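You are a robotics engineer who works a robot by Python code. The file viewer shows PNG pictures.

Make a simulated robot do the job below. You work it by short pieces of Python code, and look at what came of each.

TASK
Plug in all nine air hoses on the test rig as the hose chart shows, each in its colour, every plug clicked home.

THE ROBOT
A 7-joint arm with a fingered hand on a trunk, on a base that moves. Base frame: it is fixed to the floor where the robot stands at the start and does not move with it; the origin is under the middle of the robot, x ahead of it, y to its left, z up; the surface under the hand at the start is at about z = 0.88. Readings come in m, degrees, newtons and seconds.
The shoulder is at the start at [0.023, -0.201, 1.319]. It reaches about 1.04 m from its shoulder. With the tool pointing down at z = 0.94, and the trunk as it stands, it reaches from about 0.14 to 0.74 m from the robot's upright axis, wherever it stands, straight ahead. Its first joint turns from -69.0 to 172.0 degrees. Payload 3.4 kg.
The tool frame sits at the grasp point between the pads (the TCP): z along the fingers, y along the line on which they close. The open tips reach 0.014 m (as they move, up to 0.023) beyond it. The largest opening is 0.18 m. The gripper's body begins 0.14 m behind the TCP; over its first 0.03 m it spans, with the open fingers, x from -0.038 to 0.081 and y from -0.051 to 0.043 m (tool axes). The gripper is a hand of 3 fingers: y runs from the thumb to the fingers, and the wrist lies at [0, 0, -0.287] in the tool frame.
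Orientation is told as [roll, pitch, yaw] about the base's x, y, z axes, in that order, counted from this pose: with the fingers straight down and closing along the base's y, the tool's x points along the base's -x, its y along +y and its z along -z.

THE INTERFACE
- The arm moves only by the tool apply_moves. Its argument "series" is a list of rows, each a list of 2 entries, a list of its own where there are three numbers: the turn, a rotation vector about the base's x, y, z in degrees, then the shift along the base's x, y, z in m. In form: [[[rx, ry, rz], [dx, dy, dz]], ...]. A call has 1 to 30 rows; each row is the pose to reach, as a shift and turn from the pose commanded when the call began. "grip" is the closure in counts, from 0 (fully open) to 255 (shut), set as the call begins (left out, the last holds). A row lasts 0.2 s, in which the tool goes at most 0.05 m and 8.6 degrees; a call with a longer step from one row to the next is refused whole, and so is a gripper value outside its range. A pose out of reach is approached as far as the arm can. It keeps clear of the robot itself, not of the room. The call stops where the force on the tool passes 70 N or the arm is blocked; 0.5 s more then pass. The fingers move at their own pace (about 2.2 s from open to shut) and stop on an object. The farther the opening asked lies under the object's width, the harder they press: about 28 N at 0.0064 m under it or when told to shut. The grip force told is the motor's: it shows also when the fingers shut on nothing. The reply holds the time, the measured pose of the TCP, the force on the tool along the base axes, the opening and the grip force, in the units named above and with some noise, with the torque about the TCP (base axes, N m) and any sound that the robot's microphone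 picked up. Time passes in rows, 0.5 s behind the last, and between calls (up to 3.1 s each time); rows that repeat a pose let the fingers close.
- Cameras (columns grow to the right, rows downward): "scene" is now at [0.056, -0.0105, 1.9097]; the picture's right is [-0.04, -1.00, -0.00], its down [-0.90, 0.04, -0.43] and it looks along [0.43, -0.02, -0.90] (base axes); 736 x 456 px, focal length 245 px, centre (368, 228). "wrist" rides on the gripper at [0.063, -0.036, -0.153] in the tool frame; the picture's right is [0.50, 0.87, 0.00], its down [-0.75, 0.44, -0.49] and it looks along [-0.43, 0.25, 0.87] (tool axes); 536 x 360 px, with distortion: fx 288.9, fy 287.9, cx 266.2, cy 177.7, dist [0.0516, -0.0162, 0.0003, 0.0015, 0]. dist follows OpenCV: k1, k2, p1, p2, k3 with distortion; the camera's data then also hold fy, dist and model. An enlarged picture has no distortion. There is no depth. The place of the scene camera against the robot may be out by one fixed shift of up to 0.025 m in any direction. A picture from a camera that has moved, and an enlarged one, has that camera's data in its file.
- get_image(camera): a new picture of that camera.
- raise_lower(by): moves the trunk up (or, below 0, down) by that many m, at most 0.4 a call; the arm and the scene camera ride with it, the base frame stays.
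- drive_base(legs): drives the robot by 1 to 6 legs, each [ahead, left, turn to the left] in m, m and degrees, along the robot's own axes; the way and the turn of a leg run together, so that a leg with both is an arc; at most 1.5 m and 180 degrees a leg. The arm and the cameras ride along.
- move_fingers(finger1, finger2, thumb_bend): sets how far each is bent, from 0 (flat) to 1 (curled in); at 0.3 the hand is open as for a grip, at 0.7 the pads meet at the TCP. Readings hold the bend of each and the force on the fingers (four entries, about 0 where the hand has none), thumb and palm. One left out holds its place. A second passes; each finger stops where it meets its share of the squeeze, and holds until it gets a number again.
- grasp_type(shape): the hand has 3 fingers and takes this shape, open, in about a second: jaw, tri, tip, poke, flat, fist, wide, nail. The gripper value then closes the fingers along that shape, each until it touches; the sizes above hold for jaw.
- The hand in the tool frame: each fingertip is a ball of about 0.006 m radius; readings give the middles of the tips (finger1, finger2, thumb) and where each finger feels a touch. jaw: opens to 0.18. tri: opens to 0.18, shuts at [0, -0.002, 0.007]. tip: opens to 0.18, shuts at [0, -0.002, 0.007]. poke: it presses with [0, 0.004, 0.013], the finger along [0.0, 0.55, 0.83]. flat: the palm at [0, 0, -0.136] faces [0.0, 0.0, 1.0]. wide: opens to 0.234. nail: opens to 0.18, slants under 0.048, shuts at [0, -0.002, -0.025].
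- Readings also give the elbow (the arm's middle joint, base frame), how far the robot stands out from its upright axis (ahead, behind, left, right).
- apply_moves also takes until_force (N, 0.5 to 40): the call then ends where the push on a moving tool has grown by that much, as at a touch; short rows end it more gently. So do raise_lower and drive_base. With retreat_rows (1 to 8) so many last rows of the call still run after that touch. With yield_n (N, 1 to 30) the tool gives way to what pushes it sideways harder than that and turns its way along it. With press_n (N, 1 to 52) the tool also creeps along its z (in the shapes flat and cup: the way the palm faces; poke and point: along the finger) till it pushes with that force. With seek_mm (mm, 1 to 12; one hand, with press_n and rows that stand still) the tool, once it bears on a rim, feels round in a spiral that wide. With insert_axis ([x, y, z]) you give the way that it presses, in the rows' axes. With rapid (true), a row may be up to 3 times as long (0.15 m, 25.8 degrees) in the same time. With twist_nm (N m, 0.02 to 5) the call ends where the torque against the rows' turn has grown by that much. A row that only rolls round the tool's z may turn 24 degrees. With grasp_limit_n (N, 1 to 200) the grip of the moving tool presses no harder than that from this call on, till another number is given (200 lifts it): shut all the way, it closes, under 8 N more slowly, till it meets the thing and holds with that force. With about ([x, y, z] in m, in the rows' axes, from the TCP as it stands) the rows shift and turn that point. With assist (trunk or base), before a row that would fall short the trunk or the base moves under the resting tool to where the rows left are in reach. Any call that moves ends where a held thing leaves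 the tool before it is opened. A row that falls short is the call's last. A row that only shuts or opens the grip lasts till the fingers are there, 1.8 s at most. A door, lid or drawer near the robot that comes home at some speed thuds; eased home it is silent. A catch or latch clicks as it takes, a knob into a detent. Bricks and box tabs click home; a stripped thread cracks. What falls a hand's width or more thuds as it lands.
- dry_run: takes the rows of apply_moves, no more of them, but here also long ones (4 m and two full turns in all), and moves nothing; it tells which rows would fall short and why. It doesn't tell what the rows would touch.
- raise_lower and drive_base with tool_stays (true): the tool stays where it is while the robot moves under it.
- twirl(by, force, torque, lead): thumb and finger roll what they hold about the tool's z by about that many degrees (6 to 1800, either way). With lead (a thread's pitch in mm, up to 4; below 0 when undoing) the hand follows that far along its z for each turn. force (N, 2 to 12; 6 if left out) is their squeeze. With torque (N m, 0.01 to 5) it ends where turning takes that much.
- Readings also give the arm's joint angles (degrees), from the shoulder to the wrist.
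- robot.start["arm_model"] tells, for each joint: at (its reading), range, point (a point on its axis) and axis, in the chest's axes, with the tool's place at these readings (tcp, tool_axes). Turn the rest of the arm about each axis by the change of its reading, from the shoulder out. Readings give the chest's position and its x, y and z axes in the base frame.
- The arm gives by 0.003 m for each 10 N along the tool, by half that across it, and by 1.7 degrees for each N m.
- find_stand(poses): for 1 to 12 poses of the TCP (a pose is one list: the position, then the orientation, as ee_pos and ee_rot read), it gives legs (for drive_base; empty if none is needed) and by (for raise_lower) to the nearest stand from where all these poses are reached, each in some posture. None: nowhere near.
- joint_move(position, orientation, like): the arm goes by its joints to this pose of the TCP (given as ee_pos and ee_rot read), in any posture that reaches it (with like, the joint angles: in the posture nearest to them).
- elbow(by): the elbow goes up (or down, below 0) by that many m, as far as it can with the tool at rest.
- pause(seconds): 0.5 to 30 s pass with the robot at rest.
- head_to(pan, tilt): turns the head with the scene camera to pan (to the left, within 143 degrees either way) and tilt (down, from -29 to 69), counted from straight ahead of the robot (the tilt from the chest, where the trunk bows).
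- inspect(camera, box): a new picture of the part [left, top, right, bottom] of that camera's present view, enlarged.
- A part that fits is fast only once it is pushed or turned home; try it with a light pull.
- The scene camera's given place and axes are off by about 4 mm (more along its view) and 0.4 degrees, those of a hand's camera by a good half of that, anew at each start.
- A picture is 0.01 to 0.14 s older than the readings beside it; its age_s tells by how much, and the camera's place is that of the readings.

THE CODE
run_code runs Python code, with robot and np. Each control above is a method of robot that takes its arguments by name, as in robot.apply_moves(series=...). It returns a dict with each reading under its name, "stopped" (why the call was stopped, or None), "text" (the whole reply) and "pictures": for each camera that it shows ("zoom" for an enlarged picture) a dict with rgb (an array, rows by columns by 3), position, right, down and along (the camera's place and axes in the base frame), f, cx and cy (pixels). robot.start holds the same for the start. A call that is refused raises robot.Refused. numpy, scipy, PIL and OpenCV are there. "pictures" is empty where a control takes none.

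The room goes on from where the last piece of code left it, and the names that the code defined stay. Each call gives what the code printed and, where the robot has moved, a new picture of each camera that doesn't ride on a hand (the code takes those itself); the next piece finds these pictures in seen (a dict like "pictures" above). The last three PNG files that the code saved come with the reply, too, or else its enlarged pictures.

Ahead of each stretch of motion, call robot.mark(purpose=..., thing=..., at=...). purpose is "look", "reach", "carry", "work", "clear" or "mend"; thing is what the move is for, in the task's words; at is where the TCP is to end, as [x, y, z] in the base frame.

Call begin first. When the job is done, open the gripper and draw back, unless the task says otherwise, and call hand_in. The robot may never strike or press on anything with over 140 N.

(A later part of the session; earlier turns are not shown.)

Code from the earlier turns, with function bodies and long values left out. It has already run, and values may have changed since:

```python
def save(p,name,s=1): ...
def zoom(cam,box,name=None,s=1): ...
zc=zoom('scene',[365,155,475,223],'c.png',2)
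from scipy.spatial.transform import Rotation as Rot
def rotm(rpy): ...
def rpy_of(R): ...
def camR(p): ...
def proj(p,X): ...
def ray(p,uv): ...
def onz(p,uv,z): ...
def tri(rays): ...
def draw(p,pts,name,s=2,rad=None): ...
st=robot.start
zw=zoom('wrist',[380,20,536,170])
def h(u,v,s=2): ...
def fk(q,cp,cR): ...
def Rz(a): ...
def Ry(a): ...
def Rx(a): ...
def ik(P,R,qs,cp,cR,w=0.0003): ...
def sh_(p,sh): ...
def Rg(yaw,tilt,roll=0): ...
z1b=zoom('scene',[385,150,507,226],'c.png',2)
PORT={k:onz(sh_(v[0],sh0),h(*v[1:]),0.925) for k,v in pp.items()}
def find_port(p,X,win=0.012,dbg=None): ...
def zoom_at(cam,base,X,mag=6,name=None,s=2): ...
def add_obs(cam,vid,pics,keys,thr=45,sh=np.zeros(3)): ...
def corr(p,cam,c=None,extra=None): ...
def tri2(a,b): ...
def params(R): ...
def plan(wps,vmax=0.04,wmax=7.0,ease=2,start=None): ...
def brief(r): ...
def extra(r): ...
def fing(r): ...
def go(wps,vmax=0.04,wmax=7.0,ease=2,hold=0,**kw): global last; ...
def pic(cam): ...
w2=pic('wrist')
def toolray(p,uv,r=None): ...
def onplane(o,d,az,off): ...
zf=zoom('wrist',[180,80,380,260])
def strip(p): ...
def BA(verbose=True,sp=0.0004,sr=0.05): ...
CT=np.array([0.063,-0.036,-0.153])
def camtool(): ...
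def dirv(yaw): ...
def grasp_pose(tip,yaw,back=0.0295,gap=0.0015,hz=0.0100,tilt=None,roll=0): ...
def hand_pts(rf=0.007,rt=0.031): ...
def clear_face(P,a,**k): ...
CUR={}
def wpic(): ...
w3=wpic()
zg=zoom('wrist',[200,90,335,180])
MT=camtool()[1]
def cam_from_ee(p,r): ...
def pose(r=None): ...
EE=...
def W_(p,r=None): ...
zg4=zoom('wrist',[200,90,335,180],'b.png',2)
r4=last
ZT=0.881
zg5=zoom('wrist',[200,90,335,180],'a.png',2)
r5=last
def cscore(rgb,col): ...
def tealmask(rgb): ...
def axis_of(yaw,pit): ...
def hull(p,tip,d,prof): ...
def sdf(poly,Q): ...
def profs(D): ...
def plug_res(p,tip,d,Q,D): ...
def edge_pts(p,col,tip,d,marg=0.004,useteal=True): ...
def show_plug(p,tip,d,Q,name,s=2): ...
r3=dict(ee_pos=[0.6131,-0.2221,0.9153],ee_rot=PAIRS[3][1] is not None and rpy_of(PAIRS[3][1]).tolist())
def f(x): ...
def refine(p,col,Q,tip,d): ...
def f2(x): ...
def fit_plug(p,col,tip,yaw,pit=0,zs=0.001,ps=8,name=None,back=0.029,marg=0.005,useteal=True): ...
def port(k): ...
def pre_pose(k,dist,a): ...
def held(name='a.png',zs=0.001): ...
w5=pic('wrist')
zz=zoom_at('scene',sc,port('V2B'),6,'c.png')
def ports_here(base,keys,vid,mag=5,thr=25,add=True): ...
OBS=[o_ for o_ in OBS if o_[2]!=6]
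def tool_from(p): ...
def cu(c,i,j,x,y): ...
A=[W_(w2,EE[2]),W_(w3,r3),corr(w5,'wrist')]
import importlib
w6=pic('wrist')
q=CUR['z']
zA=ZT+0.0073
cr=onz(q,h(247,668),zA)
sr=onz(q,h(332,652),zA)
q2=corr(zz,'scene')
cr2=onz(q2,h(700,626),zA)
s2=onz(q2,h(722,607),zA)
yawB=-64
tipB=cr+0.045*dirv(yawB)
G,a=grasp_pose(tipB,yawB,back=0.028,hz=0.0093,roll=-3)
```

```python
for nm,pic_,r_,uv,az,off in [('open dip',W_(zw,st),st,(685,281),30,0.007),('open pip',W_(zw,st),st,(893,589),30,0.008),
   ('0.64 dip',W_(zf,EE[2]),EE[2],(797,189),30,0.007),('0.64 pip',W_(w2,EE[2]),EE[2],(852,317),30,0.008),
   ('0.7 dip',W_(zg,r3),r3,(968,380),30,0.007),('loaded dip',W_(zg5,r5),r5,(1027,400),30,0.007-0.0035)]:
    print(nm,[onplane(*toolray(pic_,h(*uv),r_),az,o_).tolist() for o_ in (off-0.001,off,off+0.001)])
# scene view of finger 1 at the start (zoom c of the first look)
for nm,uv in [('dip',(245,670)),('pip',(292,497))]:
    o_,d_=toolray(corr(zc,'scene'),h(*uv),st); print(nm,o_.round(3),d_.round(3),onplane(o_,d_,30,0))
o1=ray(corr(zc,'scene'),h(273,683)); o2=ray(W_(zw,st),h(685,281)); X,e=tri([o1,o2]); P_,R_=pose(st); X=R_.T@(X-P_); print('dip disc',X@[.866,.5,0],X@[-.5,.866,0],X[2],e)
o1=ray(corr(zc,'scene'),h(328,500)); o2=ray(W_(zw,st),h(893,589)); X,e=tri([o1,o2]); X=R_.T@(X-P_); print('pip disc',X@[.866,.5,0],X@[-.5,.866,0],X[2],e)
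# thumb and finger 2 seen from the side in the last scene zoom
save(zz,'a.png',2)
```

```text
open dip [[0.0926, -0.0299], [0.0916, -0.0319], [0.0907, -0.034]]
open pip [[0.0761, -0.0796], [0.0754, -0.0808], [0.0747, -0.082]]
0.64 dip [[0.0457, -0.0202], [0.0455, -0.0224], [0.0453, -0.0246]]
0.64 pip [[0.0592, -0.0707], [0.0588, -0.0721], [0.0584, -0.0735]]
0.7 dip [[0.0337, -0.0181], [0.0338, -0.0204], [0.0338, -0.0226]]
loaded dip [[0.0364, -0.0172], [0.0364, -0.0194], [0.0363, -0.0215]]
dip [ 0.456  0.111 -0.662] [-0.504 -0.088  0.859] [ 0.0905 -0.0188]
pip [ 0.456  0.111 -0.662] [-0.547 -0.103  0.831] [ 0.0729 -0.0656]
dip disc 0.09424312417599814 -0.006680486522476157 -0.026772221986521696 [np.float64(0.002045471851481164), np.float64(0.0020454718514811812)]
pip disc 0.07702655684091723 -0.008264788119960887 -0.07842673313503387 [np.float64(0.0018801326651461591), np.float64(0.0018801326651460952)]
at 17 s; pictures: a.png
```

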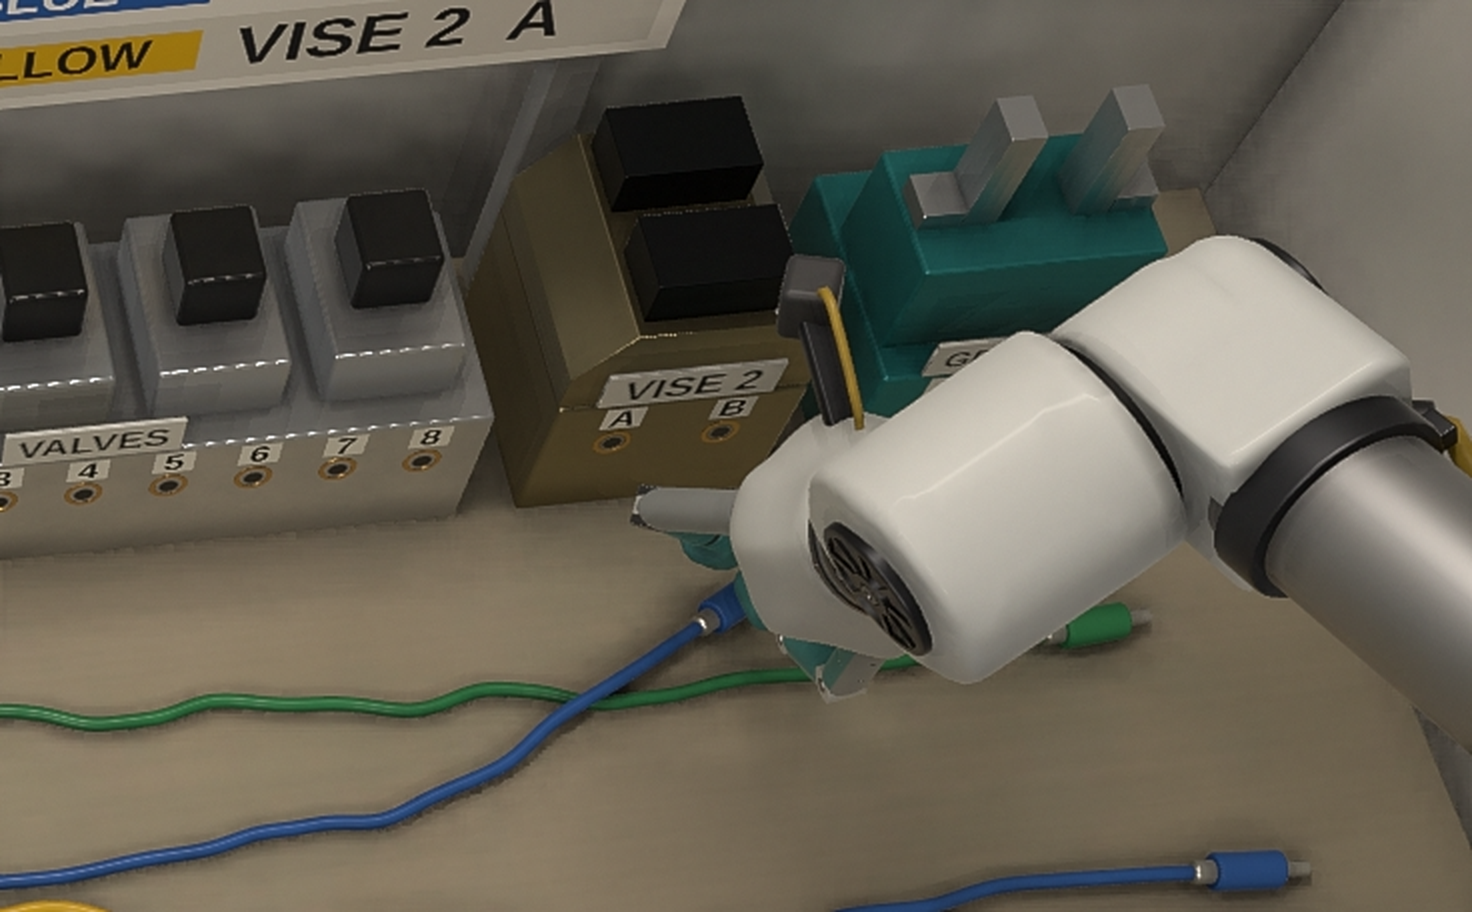

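```python
TILT=32
def hand_pts(rf=0.007,rt=0.031):
    out={}
    for nm,az,r in(('f1',30,rf),('f2',150,rf),('th',-90,rt)):
        e=np.array([np.cos(np.radians(az)),np.sin(np.radians(az)),0])
        out[nm+'tip']=(e*r+[0,0,0.007],0.0065); out[nm+'dip']=(e*(0.0455+(r-0.02)*0.85)+[0,0,-0.022],0.007); out[nm+'pip']=(e*(0.059+(r-0.02)*0.45)+[0,0,-0.072],0.009)
    out['cam']=(np.array([0.063,-0.036,-0.16]),0.025); return out
G,a=grasp_pose(tipB,yawB,back=0.029,hz=0.0093,roll=-3)
robot.mark(purpose='mend',thing='blue hose plug that slipped',at=G.round(3).tolist())
last=robot.move_fingers(thumb_bend=0.60); fing(last)
r=go([(G+[0,0,0.022],a)],vmax=0.02,hold=0); fing(r)
def see_plug(col,tip,yaw,name='a.png',mag=3.7):
    base=W_(pic('wrist')); z=W_(zoom_at('wrist',base,np.array(tip)-0.022*dirv(yaw),mag)); CUR['z']=z
    return fit_plug(z,col,np.r_[tip[:2],ZT+0.0073],yaw,pit=-1,zs=0.0004,ps=0.7,name=name,marg=0.008)
res=see_plug('B',tipB,yawB)
```

```text
bend [0.7, 0.7, 0.6] ff [0.0, 0.0, 0.0, 0.0, 0.1, 0.0] tips [[6.6, 2.9, 7.1], [-6.4, 3.4, 7.1], [-0.4, -28.2, 6.2]] w 0.0175 gf 0.0
t 20.4 pos [ 0.6045 -0.2375  0.9175] ytr [-63.9  32.   -3. ] F [0.2, -0.3, -0.2] T [-0.05, -0.01, 0.0] stop None q [88, 50, -106, 76, -120, 78, 7] elb [0.26, -0.25, 1.3]
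  >> joints allow a turn about the tool's z of: [170.0, -180.0]
  bend [0.7, 0.7, 0.6] ff [0.0, 0.0, 0.0, 0.0, 0.0, 0.1] tips [[6.6, 2.9, 7.1], [-6.4, 3.4, 7.1], [-0.4, -28.2, 6.2]] w 0.0175 gf 0.0
plug tip [ 0.6353 -0.2573  0.8883] yaw,pitch [-56.9  -1.4] sd [0.1 0.1 0.3 0.2 0.5] n 232 err 0.13
at 20 s; pictures: scene, a.png
```

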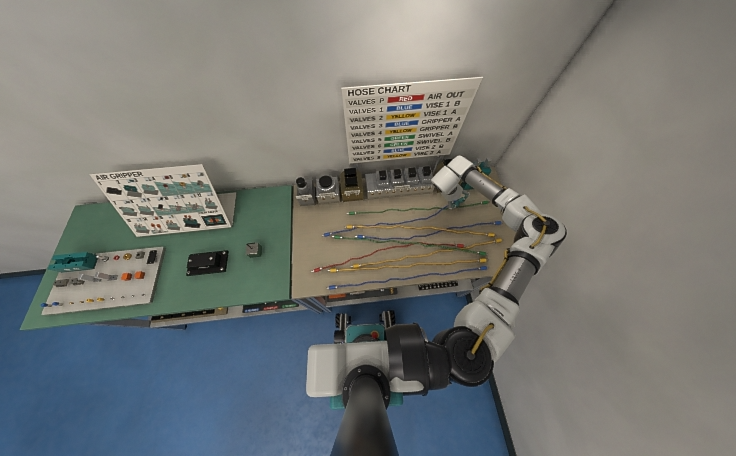

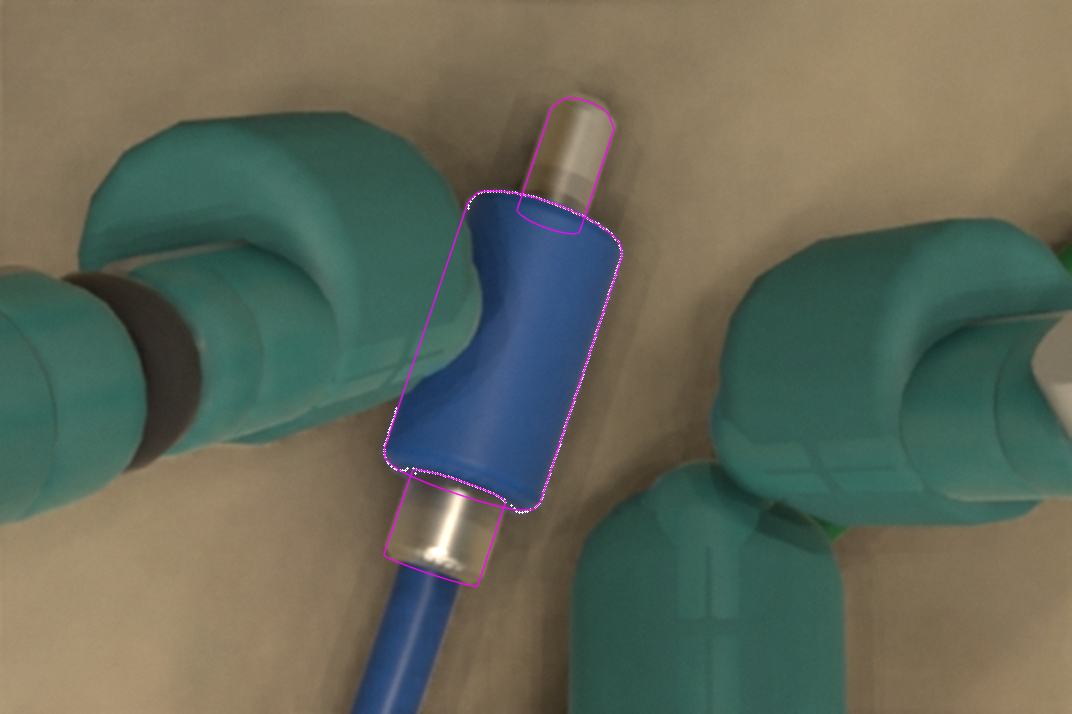

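```python
def tips_base():
    P_,R_=pose(); return P_+np.array(last['fingertips'])@R_.T
G,a=grasp_pose(res[0],res[1],back=0.029,hz=0.0093,roll=-3,gap=0.0015); print(G)
r=go([(G+[0,0,0.013],a),(G+[0,0,0.008],a),(G+[0,0,-0.004],a)],vmax=0.004,ease=0,until_force=3); fing(r); print((tips_base()[:,2]-ZT).round(4))
last=robot.move_fingers(thumb_bend=0.69); brief(last); fing(last); extra(last); print((tips_base()[:,2]-ZT).round(4))
P_,R_=pose(); HOLD=dict(t=R_.T@(res[0]+dirv(res[1]-90)*0.006-P_),d=R_.T@dirv(res[1]),col='B'); held()
```

```text
[ 0.60803921 -0.23604437  0.89604503]
t 22.7 pos [ 0.6076 -0.2339  0.8961] ytr [-57.   32.   -3.1] F [-0.2, -0.8, 2.4] T [0.0, -0.01, -0.03] stop stopped in row 7: the force on the tool changed by as much as was asked; the commanded pose now lies on the row's line, as far along as the tool got q [87, 51, -106, 77, -122, 73, 3] elb [0.25, -0.26, 1.29]
  >> touch: [-, [-0.0046, 0.0008, 0.0123], -]
  >> joints allow a turn about the tool's z of: [180.0, -180.0]
  >> stopped in row 7: the force on the tool changed by as much as was asked; the commanded pose now lies on the row's line, as far along as the tool got
  bend [0.7, 0.7, 0.6] ff [0.0, 1.4, 0.0, 0.1, 0.1, 0.1] tips [[6.6, 2.9, 7.1], [-4.9, 3.2, 7.7], [-0.4, -28.2, 6.2]] w 0.0184 gf 0.6
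[0.0127 0.0062 0.0081]
t 24.2 pos [ 0.6072 -0.2332  0.8971] ytr [-57.   31.9  -3.1] F [-0.7, -0.2, 1.8] T [-0.03, 0.02, -0.01] stop None q [87, 51, -106, 77, -122, 73, 3] elb [0.25, -0.26, 1.3]
  bend [0.68, 0.69, 0.68] ff [4.0, 6.6, 0.0, 0.1, 9.1, 0.0] tips [[7.3, 5.4, 7.9], [-4.9, 7.4, 9.2], [-0.4, -15.8, 8.8]] w 0.0077 gf 9.9
  >> mean force: [0.21, 0.63, 2.59]
  >> touch: [[0.0055, 0.0025, 0.0117], [-0.0049, 0.003, 0.0101], [0.0005, -0.0125, 0.0099]]
[0.0135 0.0061 0.0076]
plug tip [ 0.627  -0.2597  0.889 ] yaw,pitch [-58.5  -1.1] sd [0.1 0.1 0.2 0.3 0.6] n 112 err 0.14
  in hand [23.9 -2.6 24.2]
at 25 s; pictures: scene, a.png
```

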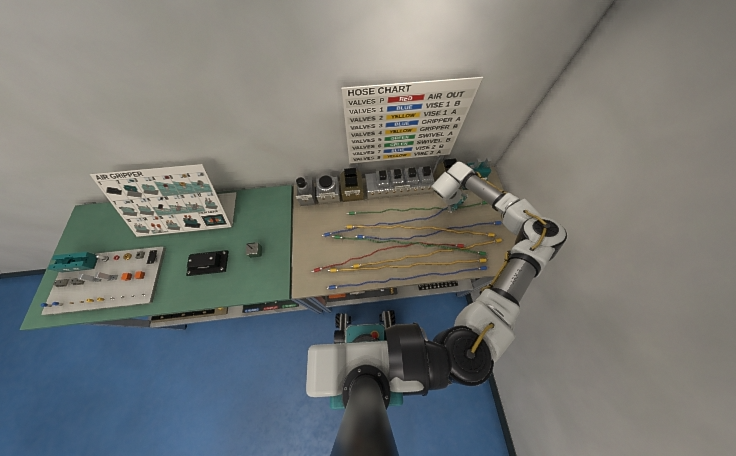

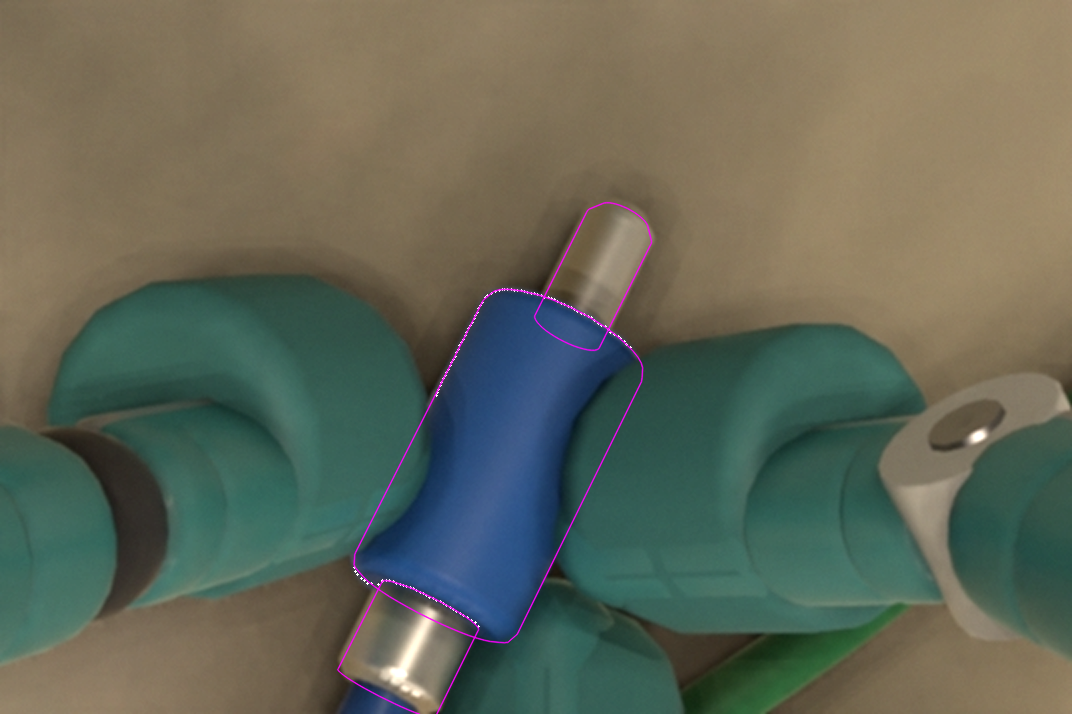

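```python
robot.mark(purpose='carry',thing='blue hose plug to VISE 2 B',at=[0.655,-0.236,0.934])
r=go([(P_+[0,0,0.02],a)],vmax=0.008,ease=1,hold=1); fing(r)
if r['stopped'] is None: held(zs=0.004)
```

```text
t 26.2 pos [ 0.6079 -0.2352  0.9161] ytr [-57.   31.9  -3. ] F [0.3, -0.2, -0.9] T [-0.05, 0.03, -0.01] stop None q [88, 52, -105, 78, -122, 74, 2] elb [0.25, -0.26, 1.3]
  >> touch: [[0.0057, 0.0037, 0.0123], [-0.0075, 0.0025, 0.0064], [-0.0005, -0.0125, 0.0086]]
  >> joints allow a turn about the tool's z of: [180.0, -180.0]
  bend [0.7, 0.68, 0.67] ff [9.8, 9.3, 0.0, 0.1, 18.8, 0.0] tips [[4.1, 6.9, 7.6], [-9.1, 5.3, 8.1], [-0.5, -15.7, 8.7]] w 0.0071 gf 18.9
plug tip [ 0.6273 -0.2608  0.9071] yaw,pitch [-62.   -2.1] sd [0.1 0.1 0.2 0.2 0.5] n 104 err 0.16
  in hand [22.4 -2.8 24.5]
at 26 s; pictures: scene, a.png
```

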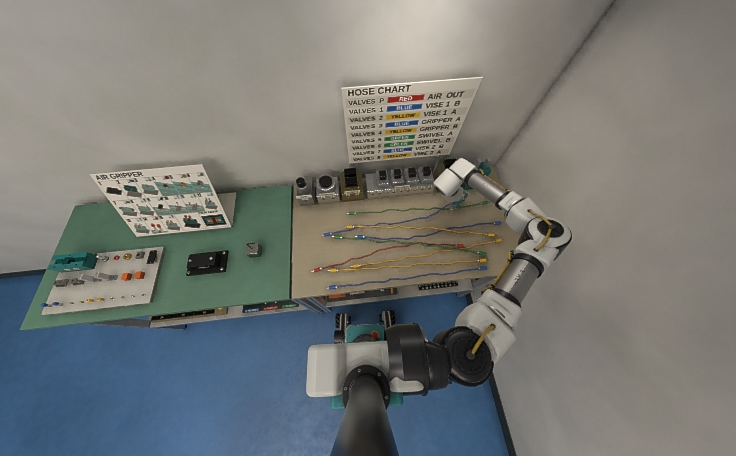

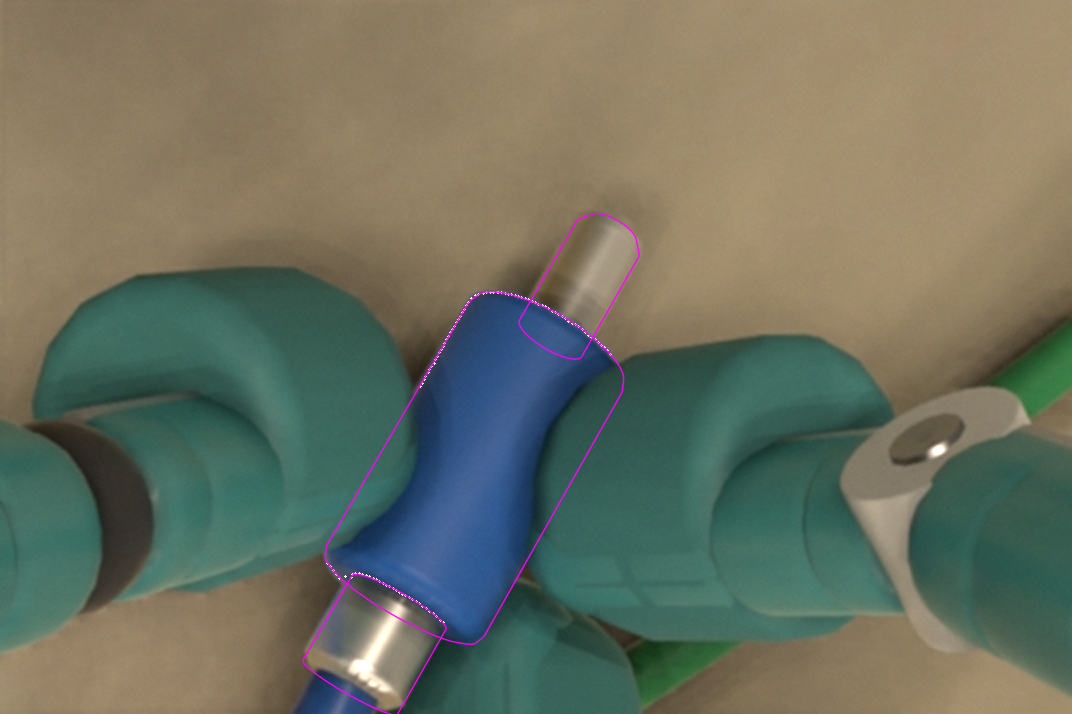

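```python
P_,R_=pose()
Pp,ap=pre_pose('V2B',0.014,(7,32,-3))
r=go([((P_+Pp)/2+[-0.006,0,0.006],(-28,32,-3))],vmax=0.02,ease=1,hold=0,grasp_limit_n=10); fing(r)
if r['stopped'] is None: held(zs=0.004)
```

```text
t 27.9 pos [ 0.6151 -0.2372  0.931 ] ytr [-28.   32.5  -3.1] F [0.5, -0.8, -1.7] T [0.02, -0.01, -0.04] stop None q [90, 63, -106, 87, -122, 59, -26] elb [0.19, -0.3, 1.31]
  >> touch: [[0.0041, 0.0035, 0.0124], [-0.008, 0.0008, 0.0073], [-0.0015, -0.0117, 0.0099]]
  >> joints allow a turn about the tool's z of: [200.0, -150.0]
  bend [0.7, 0.68, 0.67] ff [1.8, 1.6, 0.0, 0.0, 3.4, 0.0] tips [[3.9, 6.8, 7.0], [-8.3, 5.8, 8.2], [-0.2, -15.9, 9.2]] w 0.0092 gf 3.5
plug tip [ 0.6429 -0.2529  0.9218] yaw,pitch [-39.5   0.6] sd [0.1 0.1 0.2 0.2 0.5] n 107 err 0.1
  in hand [22.   0.3 24.9]
at 29 s; pictures: scene, a.png
```

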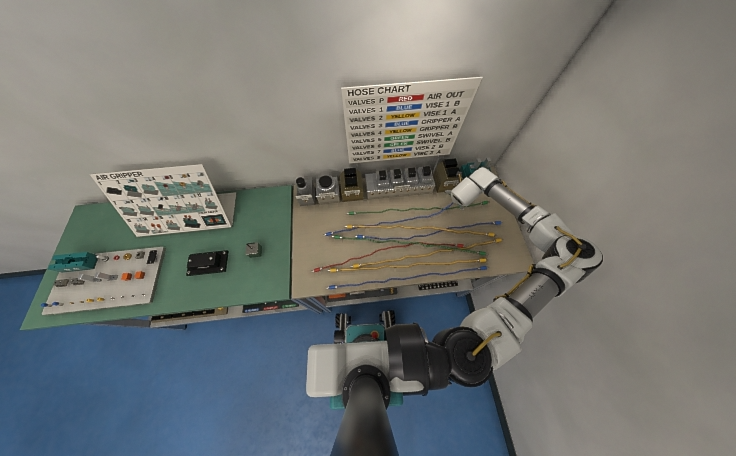

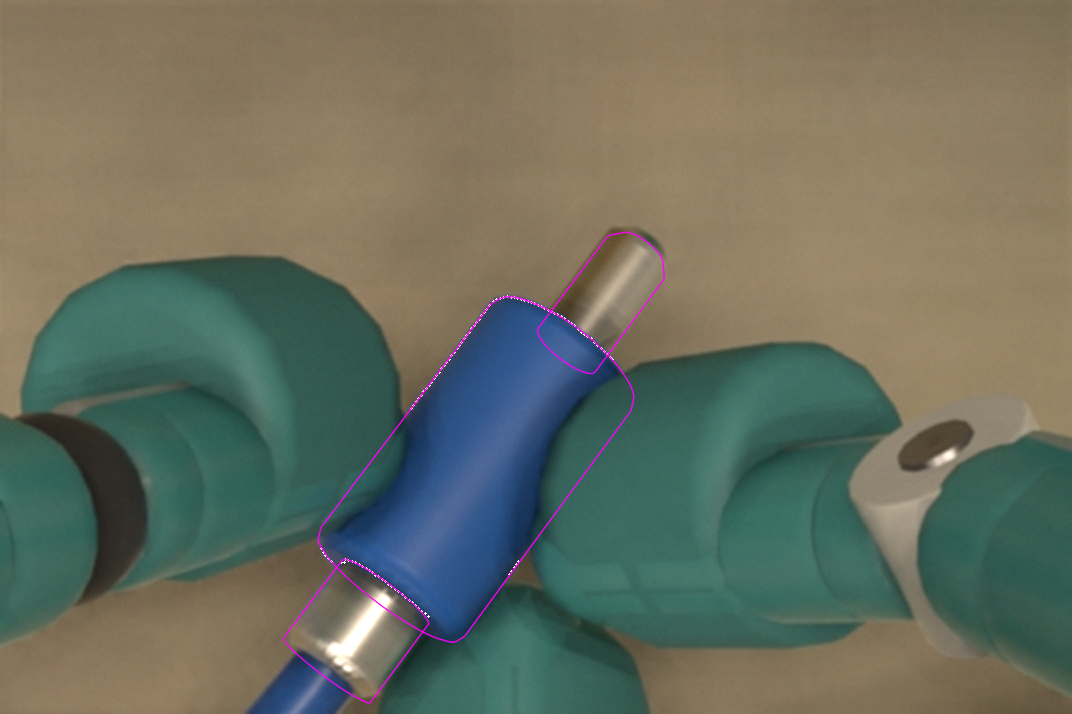

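```python
Pp,ap=pre_pose('V2B',0.016,(14,33,-3))
r=go([(Pp,ap)],vmax=0.02,ease=1,hold=1,grasp_limit_n=14); fing(r)
if r['stopped'] is None: res=held(zs=0.004); print('to port',((port('V2B')-res[0])*1e3).round(1))
w7=pic('wrist'); save(w7,'b.png',2); r7=last
```

```text
t 32.5 pos [ 0.63   -0.2412  0.9328] ytr [13.8 33.  -3.1] F [-0.9, -0.5, 0.3] T [0.0, 0.03, 0.01] stop None q [86, 71, -106, 77, -84, 37, -101] elb [0.14, -0.32, 1.3]
  >> joints allow a turn about the tool's z of: [280.0, -70.0]
  bend [0.7, 0.69, 0.69] ff [0.0, 0.1, 0.0, 0.0, 0.0, 0.0] tips [[4.3, 4.3, 6.9], [-8.4, 4.5, 8.1], [-0.5, -12.1, 8.0]] w 0.0022 gf 0.0
plug tip [ 0.6458 -0.2182  0.9246] yaw,pitch [26.4  0.7] sd [0.5 1.  2.7 0.4 0.8] n 43 err 0.21
  in hand [ 13.6 -19.   17.4]
to port [ 33.  -13.6   0.9]
at 33 s; pictures: scene, a.png, b.png
```

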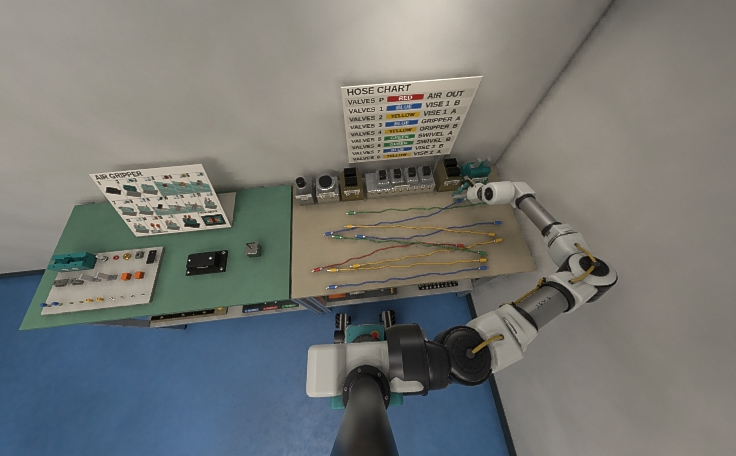

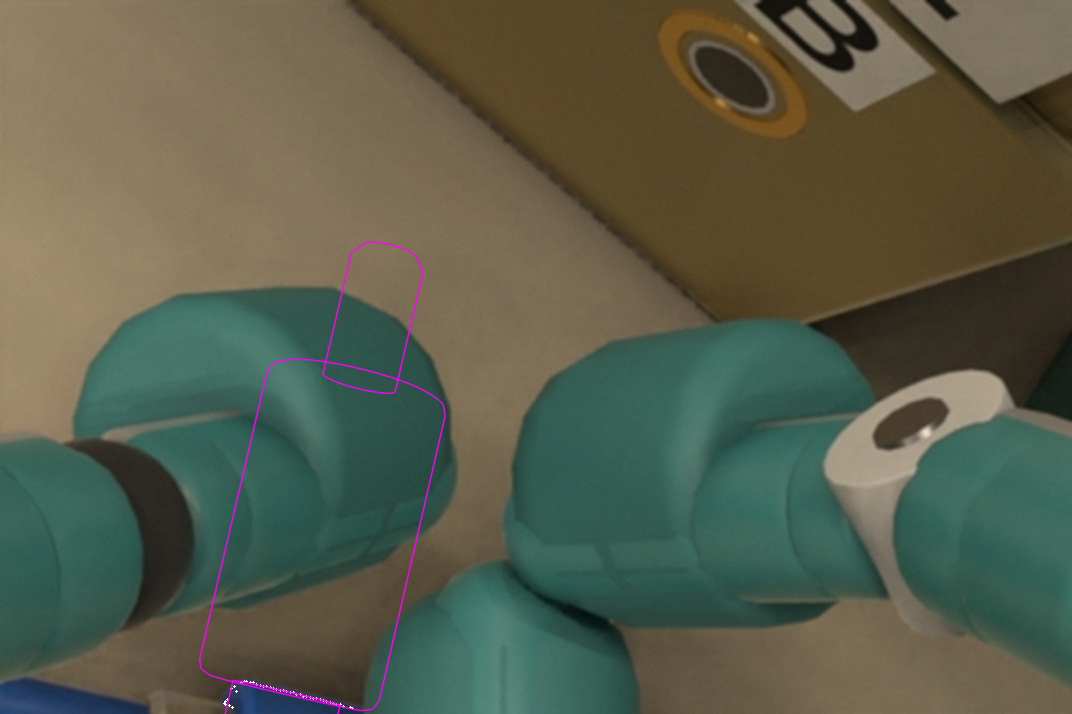

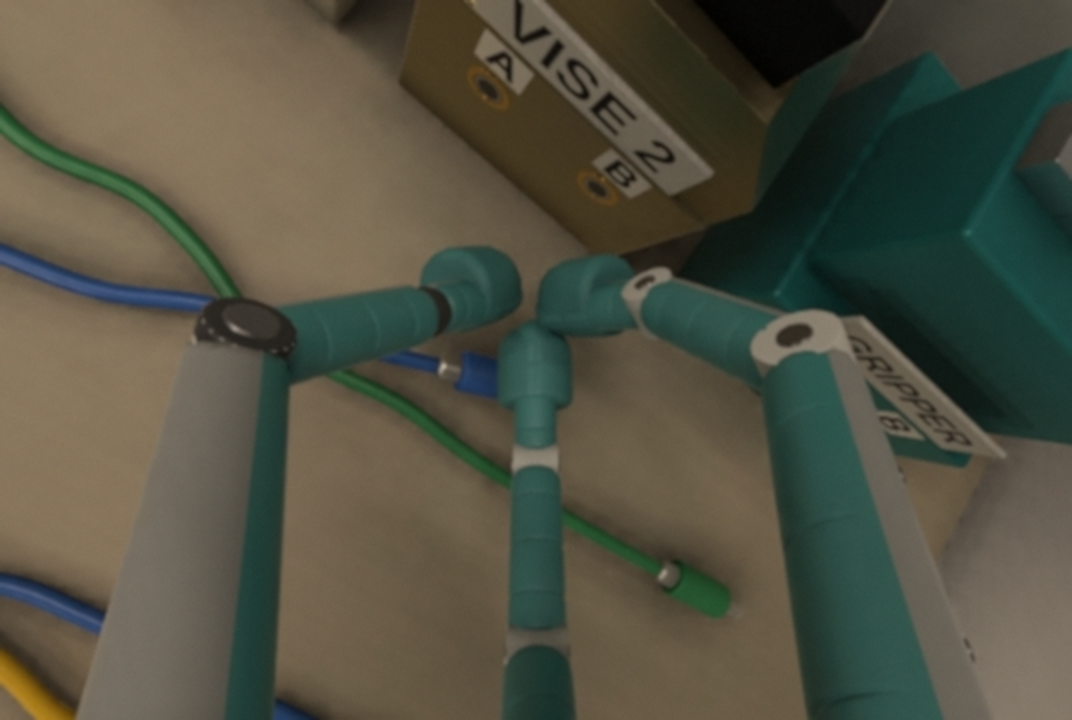

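```python
zv7=zoom('wrist',[200,84,344,180]); o=ports_here(w7,['V2A','V2B'],7); E=BA(sp=0.0005,sr=0.07)
q=W_(w7); cr=onz(q,h(438,368),zA); sr=onz(q,h(495,378),zA); yawB=np.degrees(np.arctan2(*(sr-cr)[1::-1])); print(cr,yawB); tipB=cr+0.045*dirv(yawB)
RA=np.array([[0,-1,0],[-1,0,0],[0,0,-1.]])
def Rg(yaw,tilt,roll=0): return Rz(yaw)@Rx(roll)@Ry(-tilt)@RA
def params(R):
    a=Rot.from_matrix(R@RA.T).as_euler('ZXY',degrees=True); return np.array([a[0],-a[2],a[1]])
print(params(pose()[1]))
TILT=33
def grasp_pose(tip,yaw,back=0.026,hz=0.0062,tilt=None,roll=0):
    tilt=TILT if tilt is None else tilt
    R=Rg(yaw,tilt,roll); M=np.array(tip)-back*dirv(yaw); M[2]=ZT+hz
    return M-R@np.array([0,0.007,0.0075]),(yaw,tilt,roll)
G,a=grasp_pose(tipB,yawB); print(G,a)
wps=[(np.array([0.60,-0.235,0.965]),(30,22,15)),(G+[0,0,0.04],a)]
rows,Qs=plan(wps,wmax=8); print(len(rows),robot.dry_run(series=rows)['text'])
n=dirv(3.7); d0=PORT['4']@n
print([round(min(d0-(q_[:3]+Rg(*q_[3:])@x)@n-rad for k,(x,rad) in hand_pts(0.008,0.012).items() if k!='cam')*1000) for q_ in Qs])
```

```text
V2A 77 [-0.8 -0.4]
V2B 72 [-0.8 -0.3]
x0,yaw,z [0.663  3.461  0.9247] sd [0.0008 0.1688 0.0021 0.0028] rms 0.28 max 1.2
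wrist [-0.0017 -0.0014 -0.0014 -0.263  -0.0837 -0.2342] scene [-0.0025 -0.003  -0.0081  0.0715 -0.2226 -0.3291]
s [ 0.437   0.3537  0.3096  0.2384  0.1942  0.122   0.0879  0.0537  0.0196
 -0.0145 -0.0485 -0.0825 -0.1165 -0.1506 -0.2279 -0.2721 -0.3581 -0.4023]
[ 0.60471677 -0.23403502  0.8883    ] -60.98975645122546
[105.8  -3.7 -32.9]
[ 0.61479723 -0.25221298  0.8973025 ] (np.float64(-60.98975645122546), 33, 0)
26 every row is in reach
fingertips at the last pose, as now bent (base frame): [[0.613, -0.253, 0.931], [0.623, -0.248, 0.93], [0.623, -0.263, 0.938]]
[27, 28, 29, 28, 28, 29, 32, 38, 38, 35, 34, 35, 38, 41, 45, 46, 48, 49, 51, 52, 53, 53, 53, 50, 45, 41]
at 33 s; pictures: scene, 100_zoom.png, 101_zoom.png, 102_zoom.png
```

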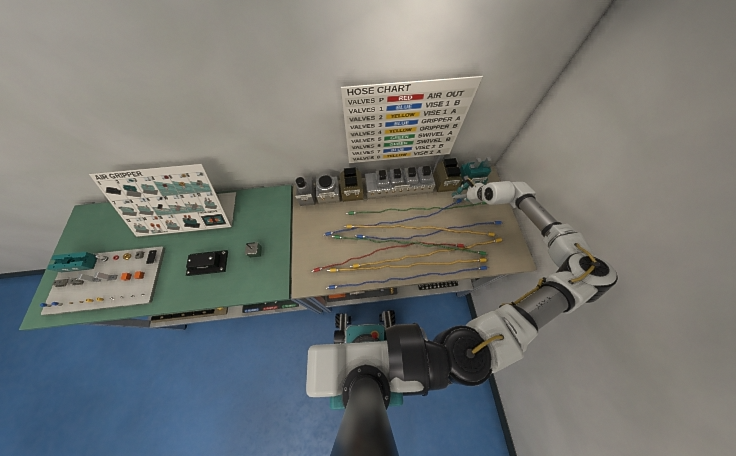

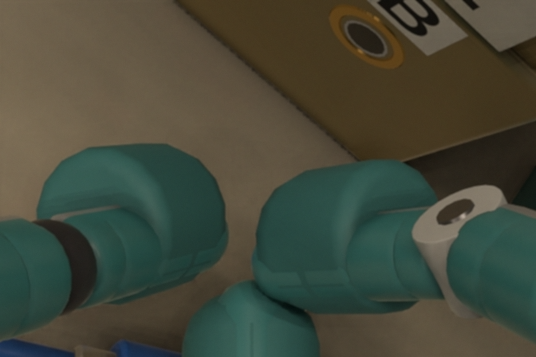

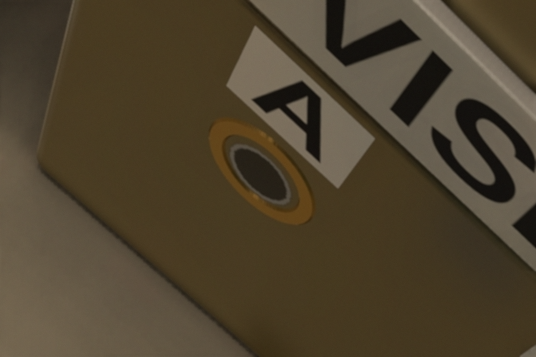

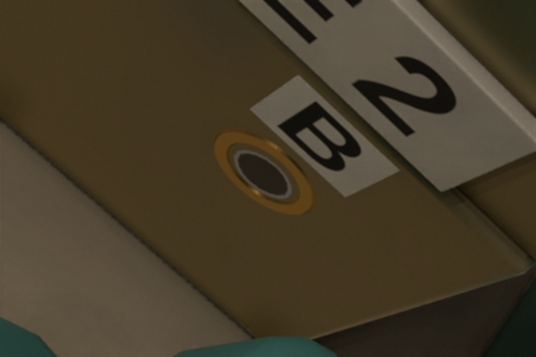

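```python
robot.mark(purpose='mend',thing='blue hose plug that slipped',at=G.round(3).tolist())
r=go(wps,wmax=8,grip=215,grasp_limit_n=200); fing(r)
last=robot.move_fingers(finger1=0.635,finger2=0.635,thumb_bend=0.85); brief(last); fing(last); extra(last)
w8=pic('wrist'); draw(W_(w8),list(tips_base()),'a.png',2,0.006)
sc=pic('scene'); zz=zoom_at('scene',sc,pose()[0]+[0,0,0.03],6,'b.png')
```

```text
t 38.8 pos [ 0.6155 -0.251   0.9381] ytr [-60.9  33.4   0. ] F [-0.3, -0.9, -1.1] T [0.02, 0.06, -0.01] stop None q [93, 53, -110, 78, -120, 73, 96] elb [0.24, -0.26, 1.32]
  >> joints allow a turn about the tool's z of: [80.0, -270.0]
  bend [0.64, 0.64, 0.63] ff [0.0, 0.1, 0.0, 0.1, 0.0, 0.1] tips [[17.8, 10.3, 6.8], [-18.3, 10.9, 6.7], [-0.4, -20.0, 7.3]] w 0.0286 gf 0.0
t 39.8 pos [ 0.6156 -0.2509  0.938 ] ytr [-60.9  33.4   0. ] F [-0.1, 0.8, -0.5] T [0.03, 0.0, -0.02] stop None q [93, 53, -110, 78, -120, 73, 96] elb [0.24, -0.26, 1.32]
  bend [0.63, 0.63, 0.85] ff [0.0, 0.1, 0.1, 0.0, 0.0, 0.1] tips [[19.0, 11.3, 7.1], [-19.0, 10.7, 7.4], [-0.4, 27.4, -10.7]] w 0.016 gf 0.1
  >> mean force: [-0.03, 0.15, 0.18]
at 40 s; pictures: scene, a.png, b.png
```

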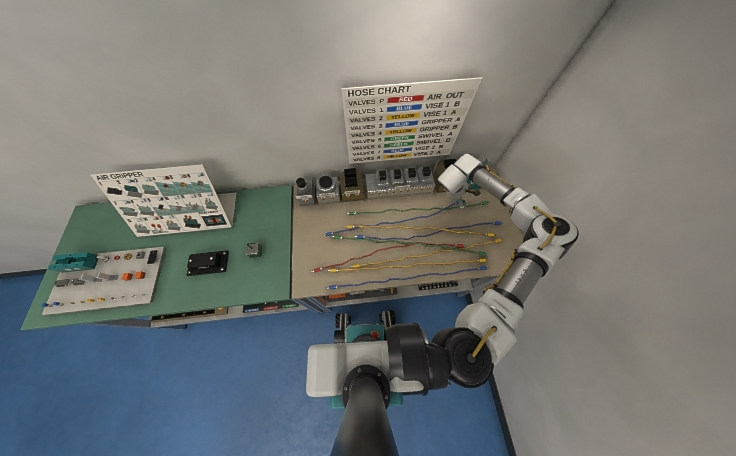

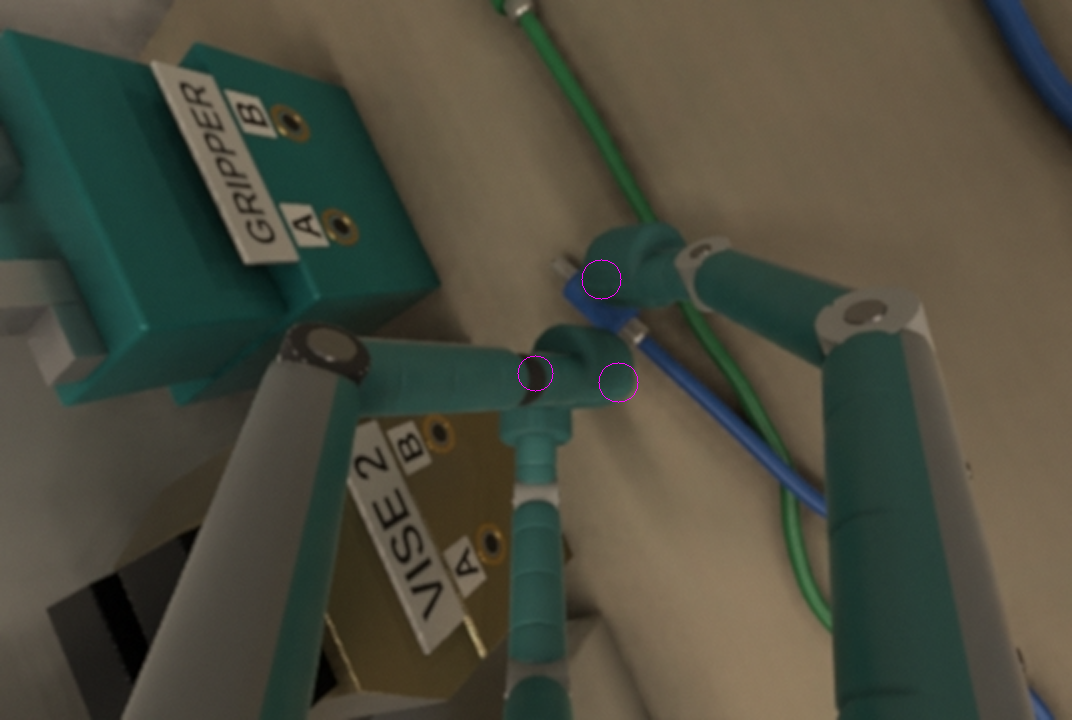

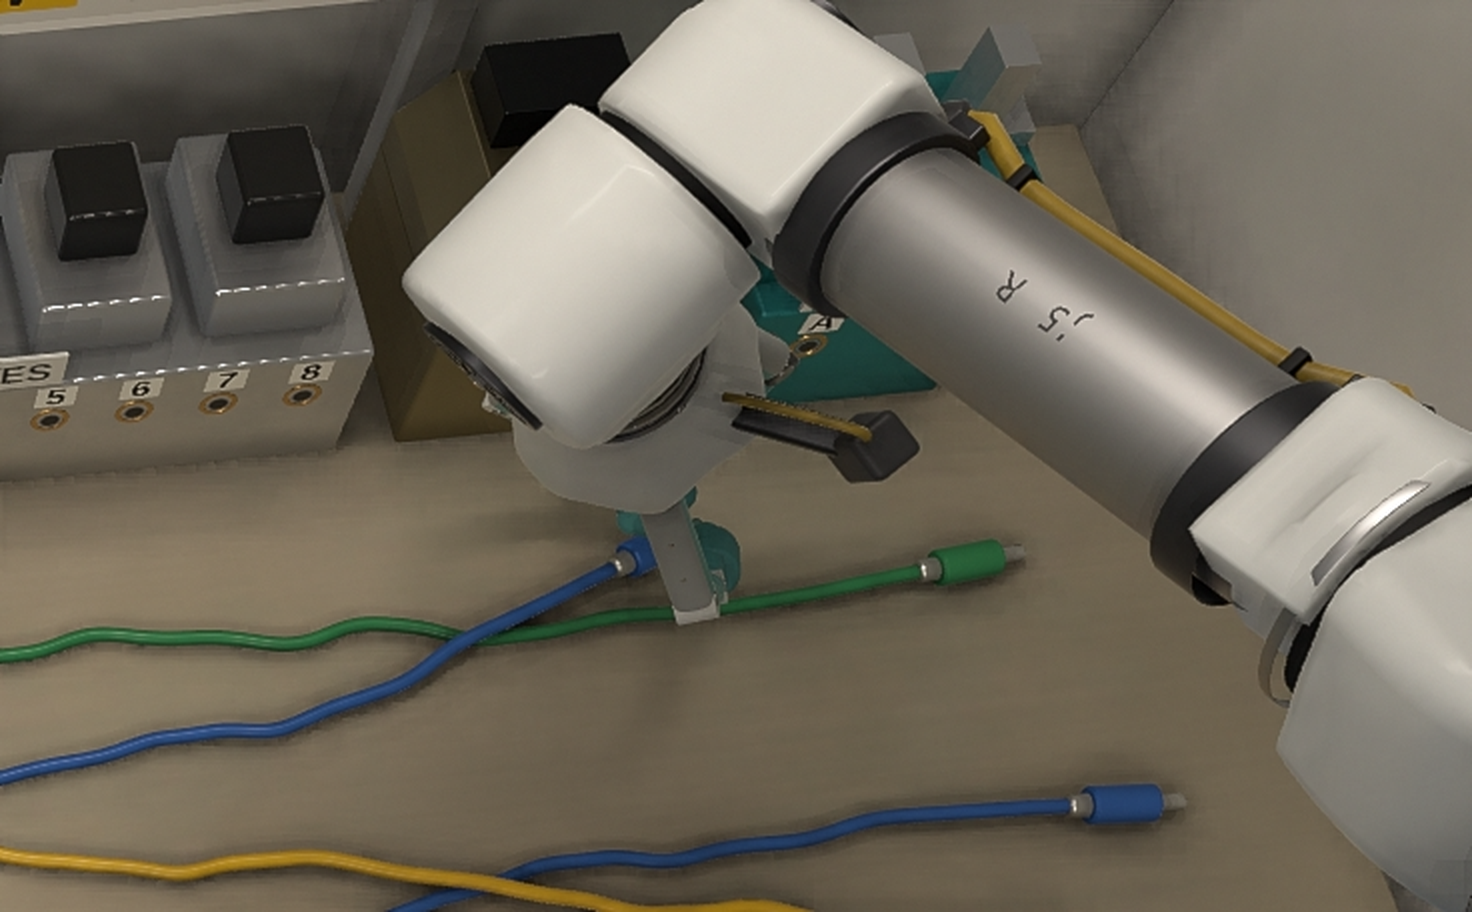

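```python
o=ports_here(w8,['V2A','V2B','GA','GB'],8,add=True,thr=40)
last=robot.move_fingers(thumb_bend=1.0); fing(last); extra(last)
w9=pic('wrist'); draw(W_(w9),list(tips_base()),'b.png',2,0.006)
res=see_plug('B',tipB,yawB)
E=BA(sp=0.0005,sr=0.07); print({k:(v*[1e3,1e3,1e3,1,1,1]).round(2).tolist() for k,v in E.items()})
print('thumb pip .85',onplane(*toolray(W_(w8),h(331,347)),-90,0.008))
```

```text
V2A 94 [-0.   0.4]
V2B 84 [0.1 0.4]
GA 74 [0.  0.5]
GB 72 [0.  0.4]
  bend [0.63, 0.63, 1.0] ff [0.0, 0.1, 0.0, 0.0, 0.0, 0.0] tips [[19.0, 11.3, 7.1], [-19.0, 10.7, 7.4], [-0.2, 53.3, -37.0]] w 0.0497 gf 0.0
  >> mean force: [-0.29, -0.16, -0.01]
plug tip [ 0.6249 -0.2734  0.888 ] yaw,pitch [-64.2  -1.9] sd [0.1 0.1 0.3 0.2 0.4] n 155 err 0.1
x0,yaw,z [0.663  3.4877 0.9247] sd [0.0008 0.1427 0.0012 0.0024] rms 0.28 max 1.1
wrist [-0.0018 -0.0016 -0.0012 -0.2562 -0.0892 -0.2092] scene [-0.0023 -0.0034 -0.0085  0.0703 -0.2101 -0.3052]
s [ 0.4365  0.3532  0.3092  0.2379  0.1938  0.1216  0.0875  0.0534  0.0193
 -0.0148 -0.0488 -0.0828 -0.1168 -0.1509 -0.2282 -0.2723 -0.3582 -0.4024]
{('scene', 0): [0.03, -0.02, -0.09, 0.01, -0.01, -0.0], ('scene', 1): [-0.03, 0.02, 0.08, -0.01, 0.0, -0.01], ('wrist', 0): [0.08, -0.16, 0.08, 0.02, 0.03, -0.04], ('wrist', 1): [-0.14, 0.08, -0.19, -0.02, -0.02, -0.06], ('wrist', 2): [-0.38, 0.44, -0.32, 0.01, -0.01, 0.1], ('wrist', 3): [0.34, -0.07, 0.38, -0.02, 0.01, -0.02], ('wrist', 7): [0.14, -0.18, 0.08, 0.0, -0.02, -0.0], ('wrist', 8): [-0.04, -0.12, -0.02, -0.01, -0.0, -0.0]}
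thumb pip .85 [ 0.0446 -0.0688]
at 41 s; pictures: scene, b.png, a.png
```

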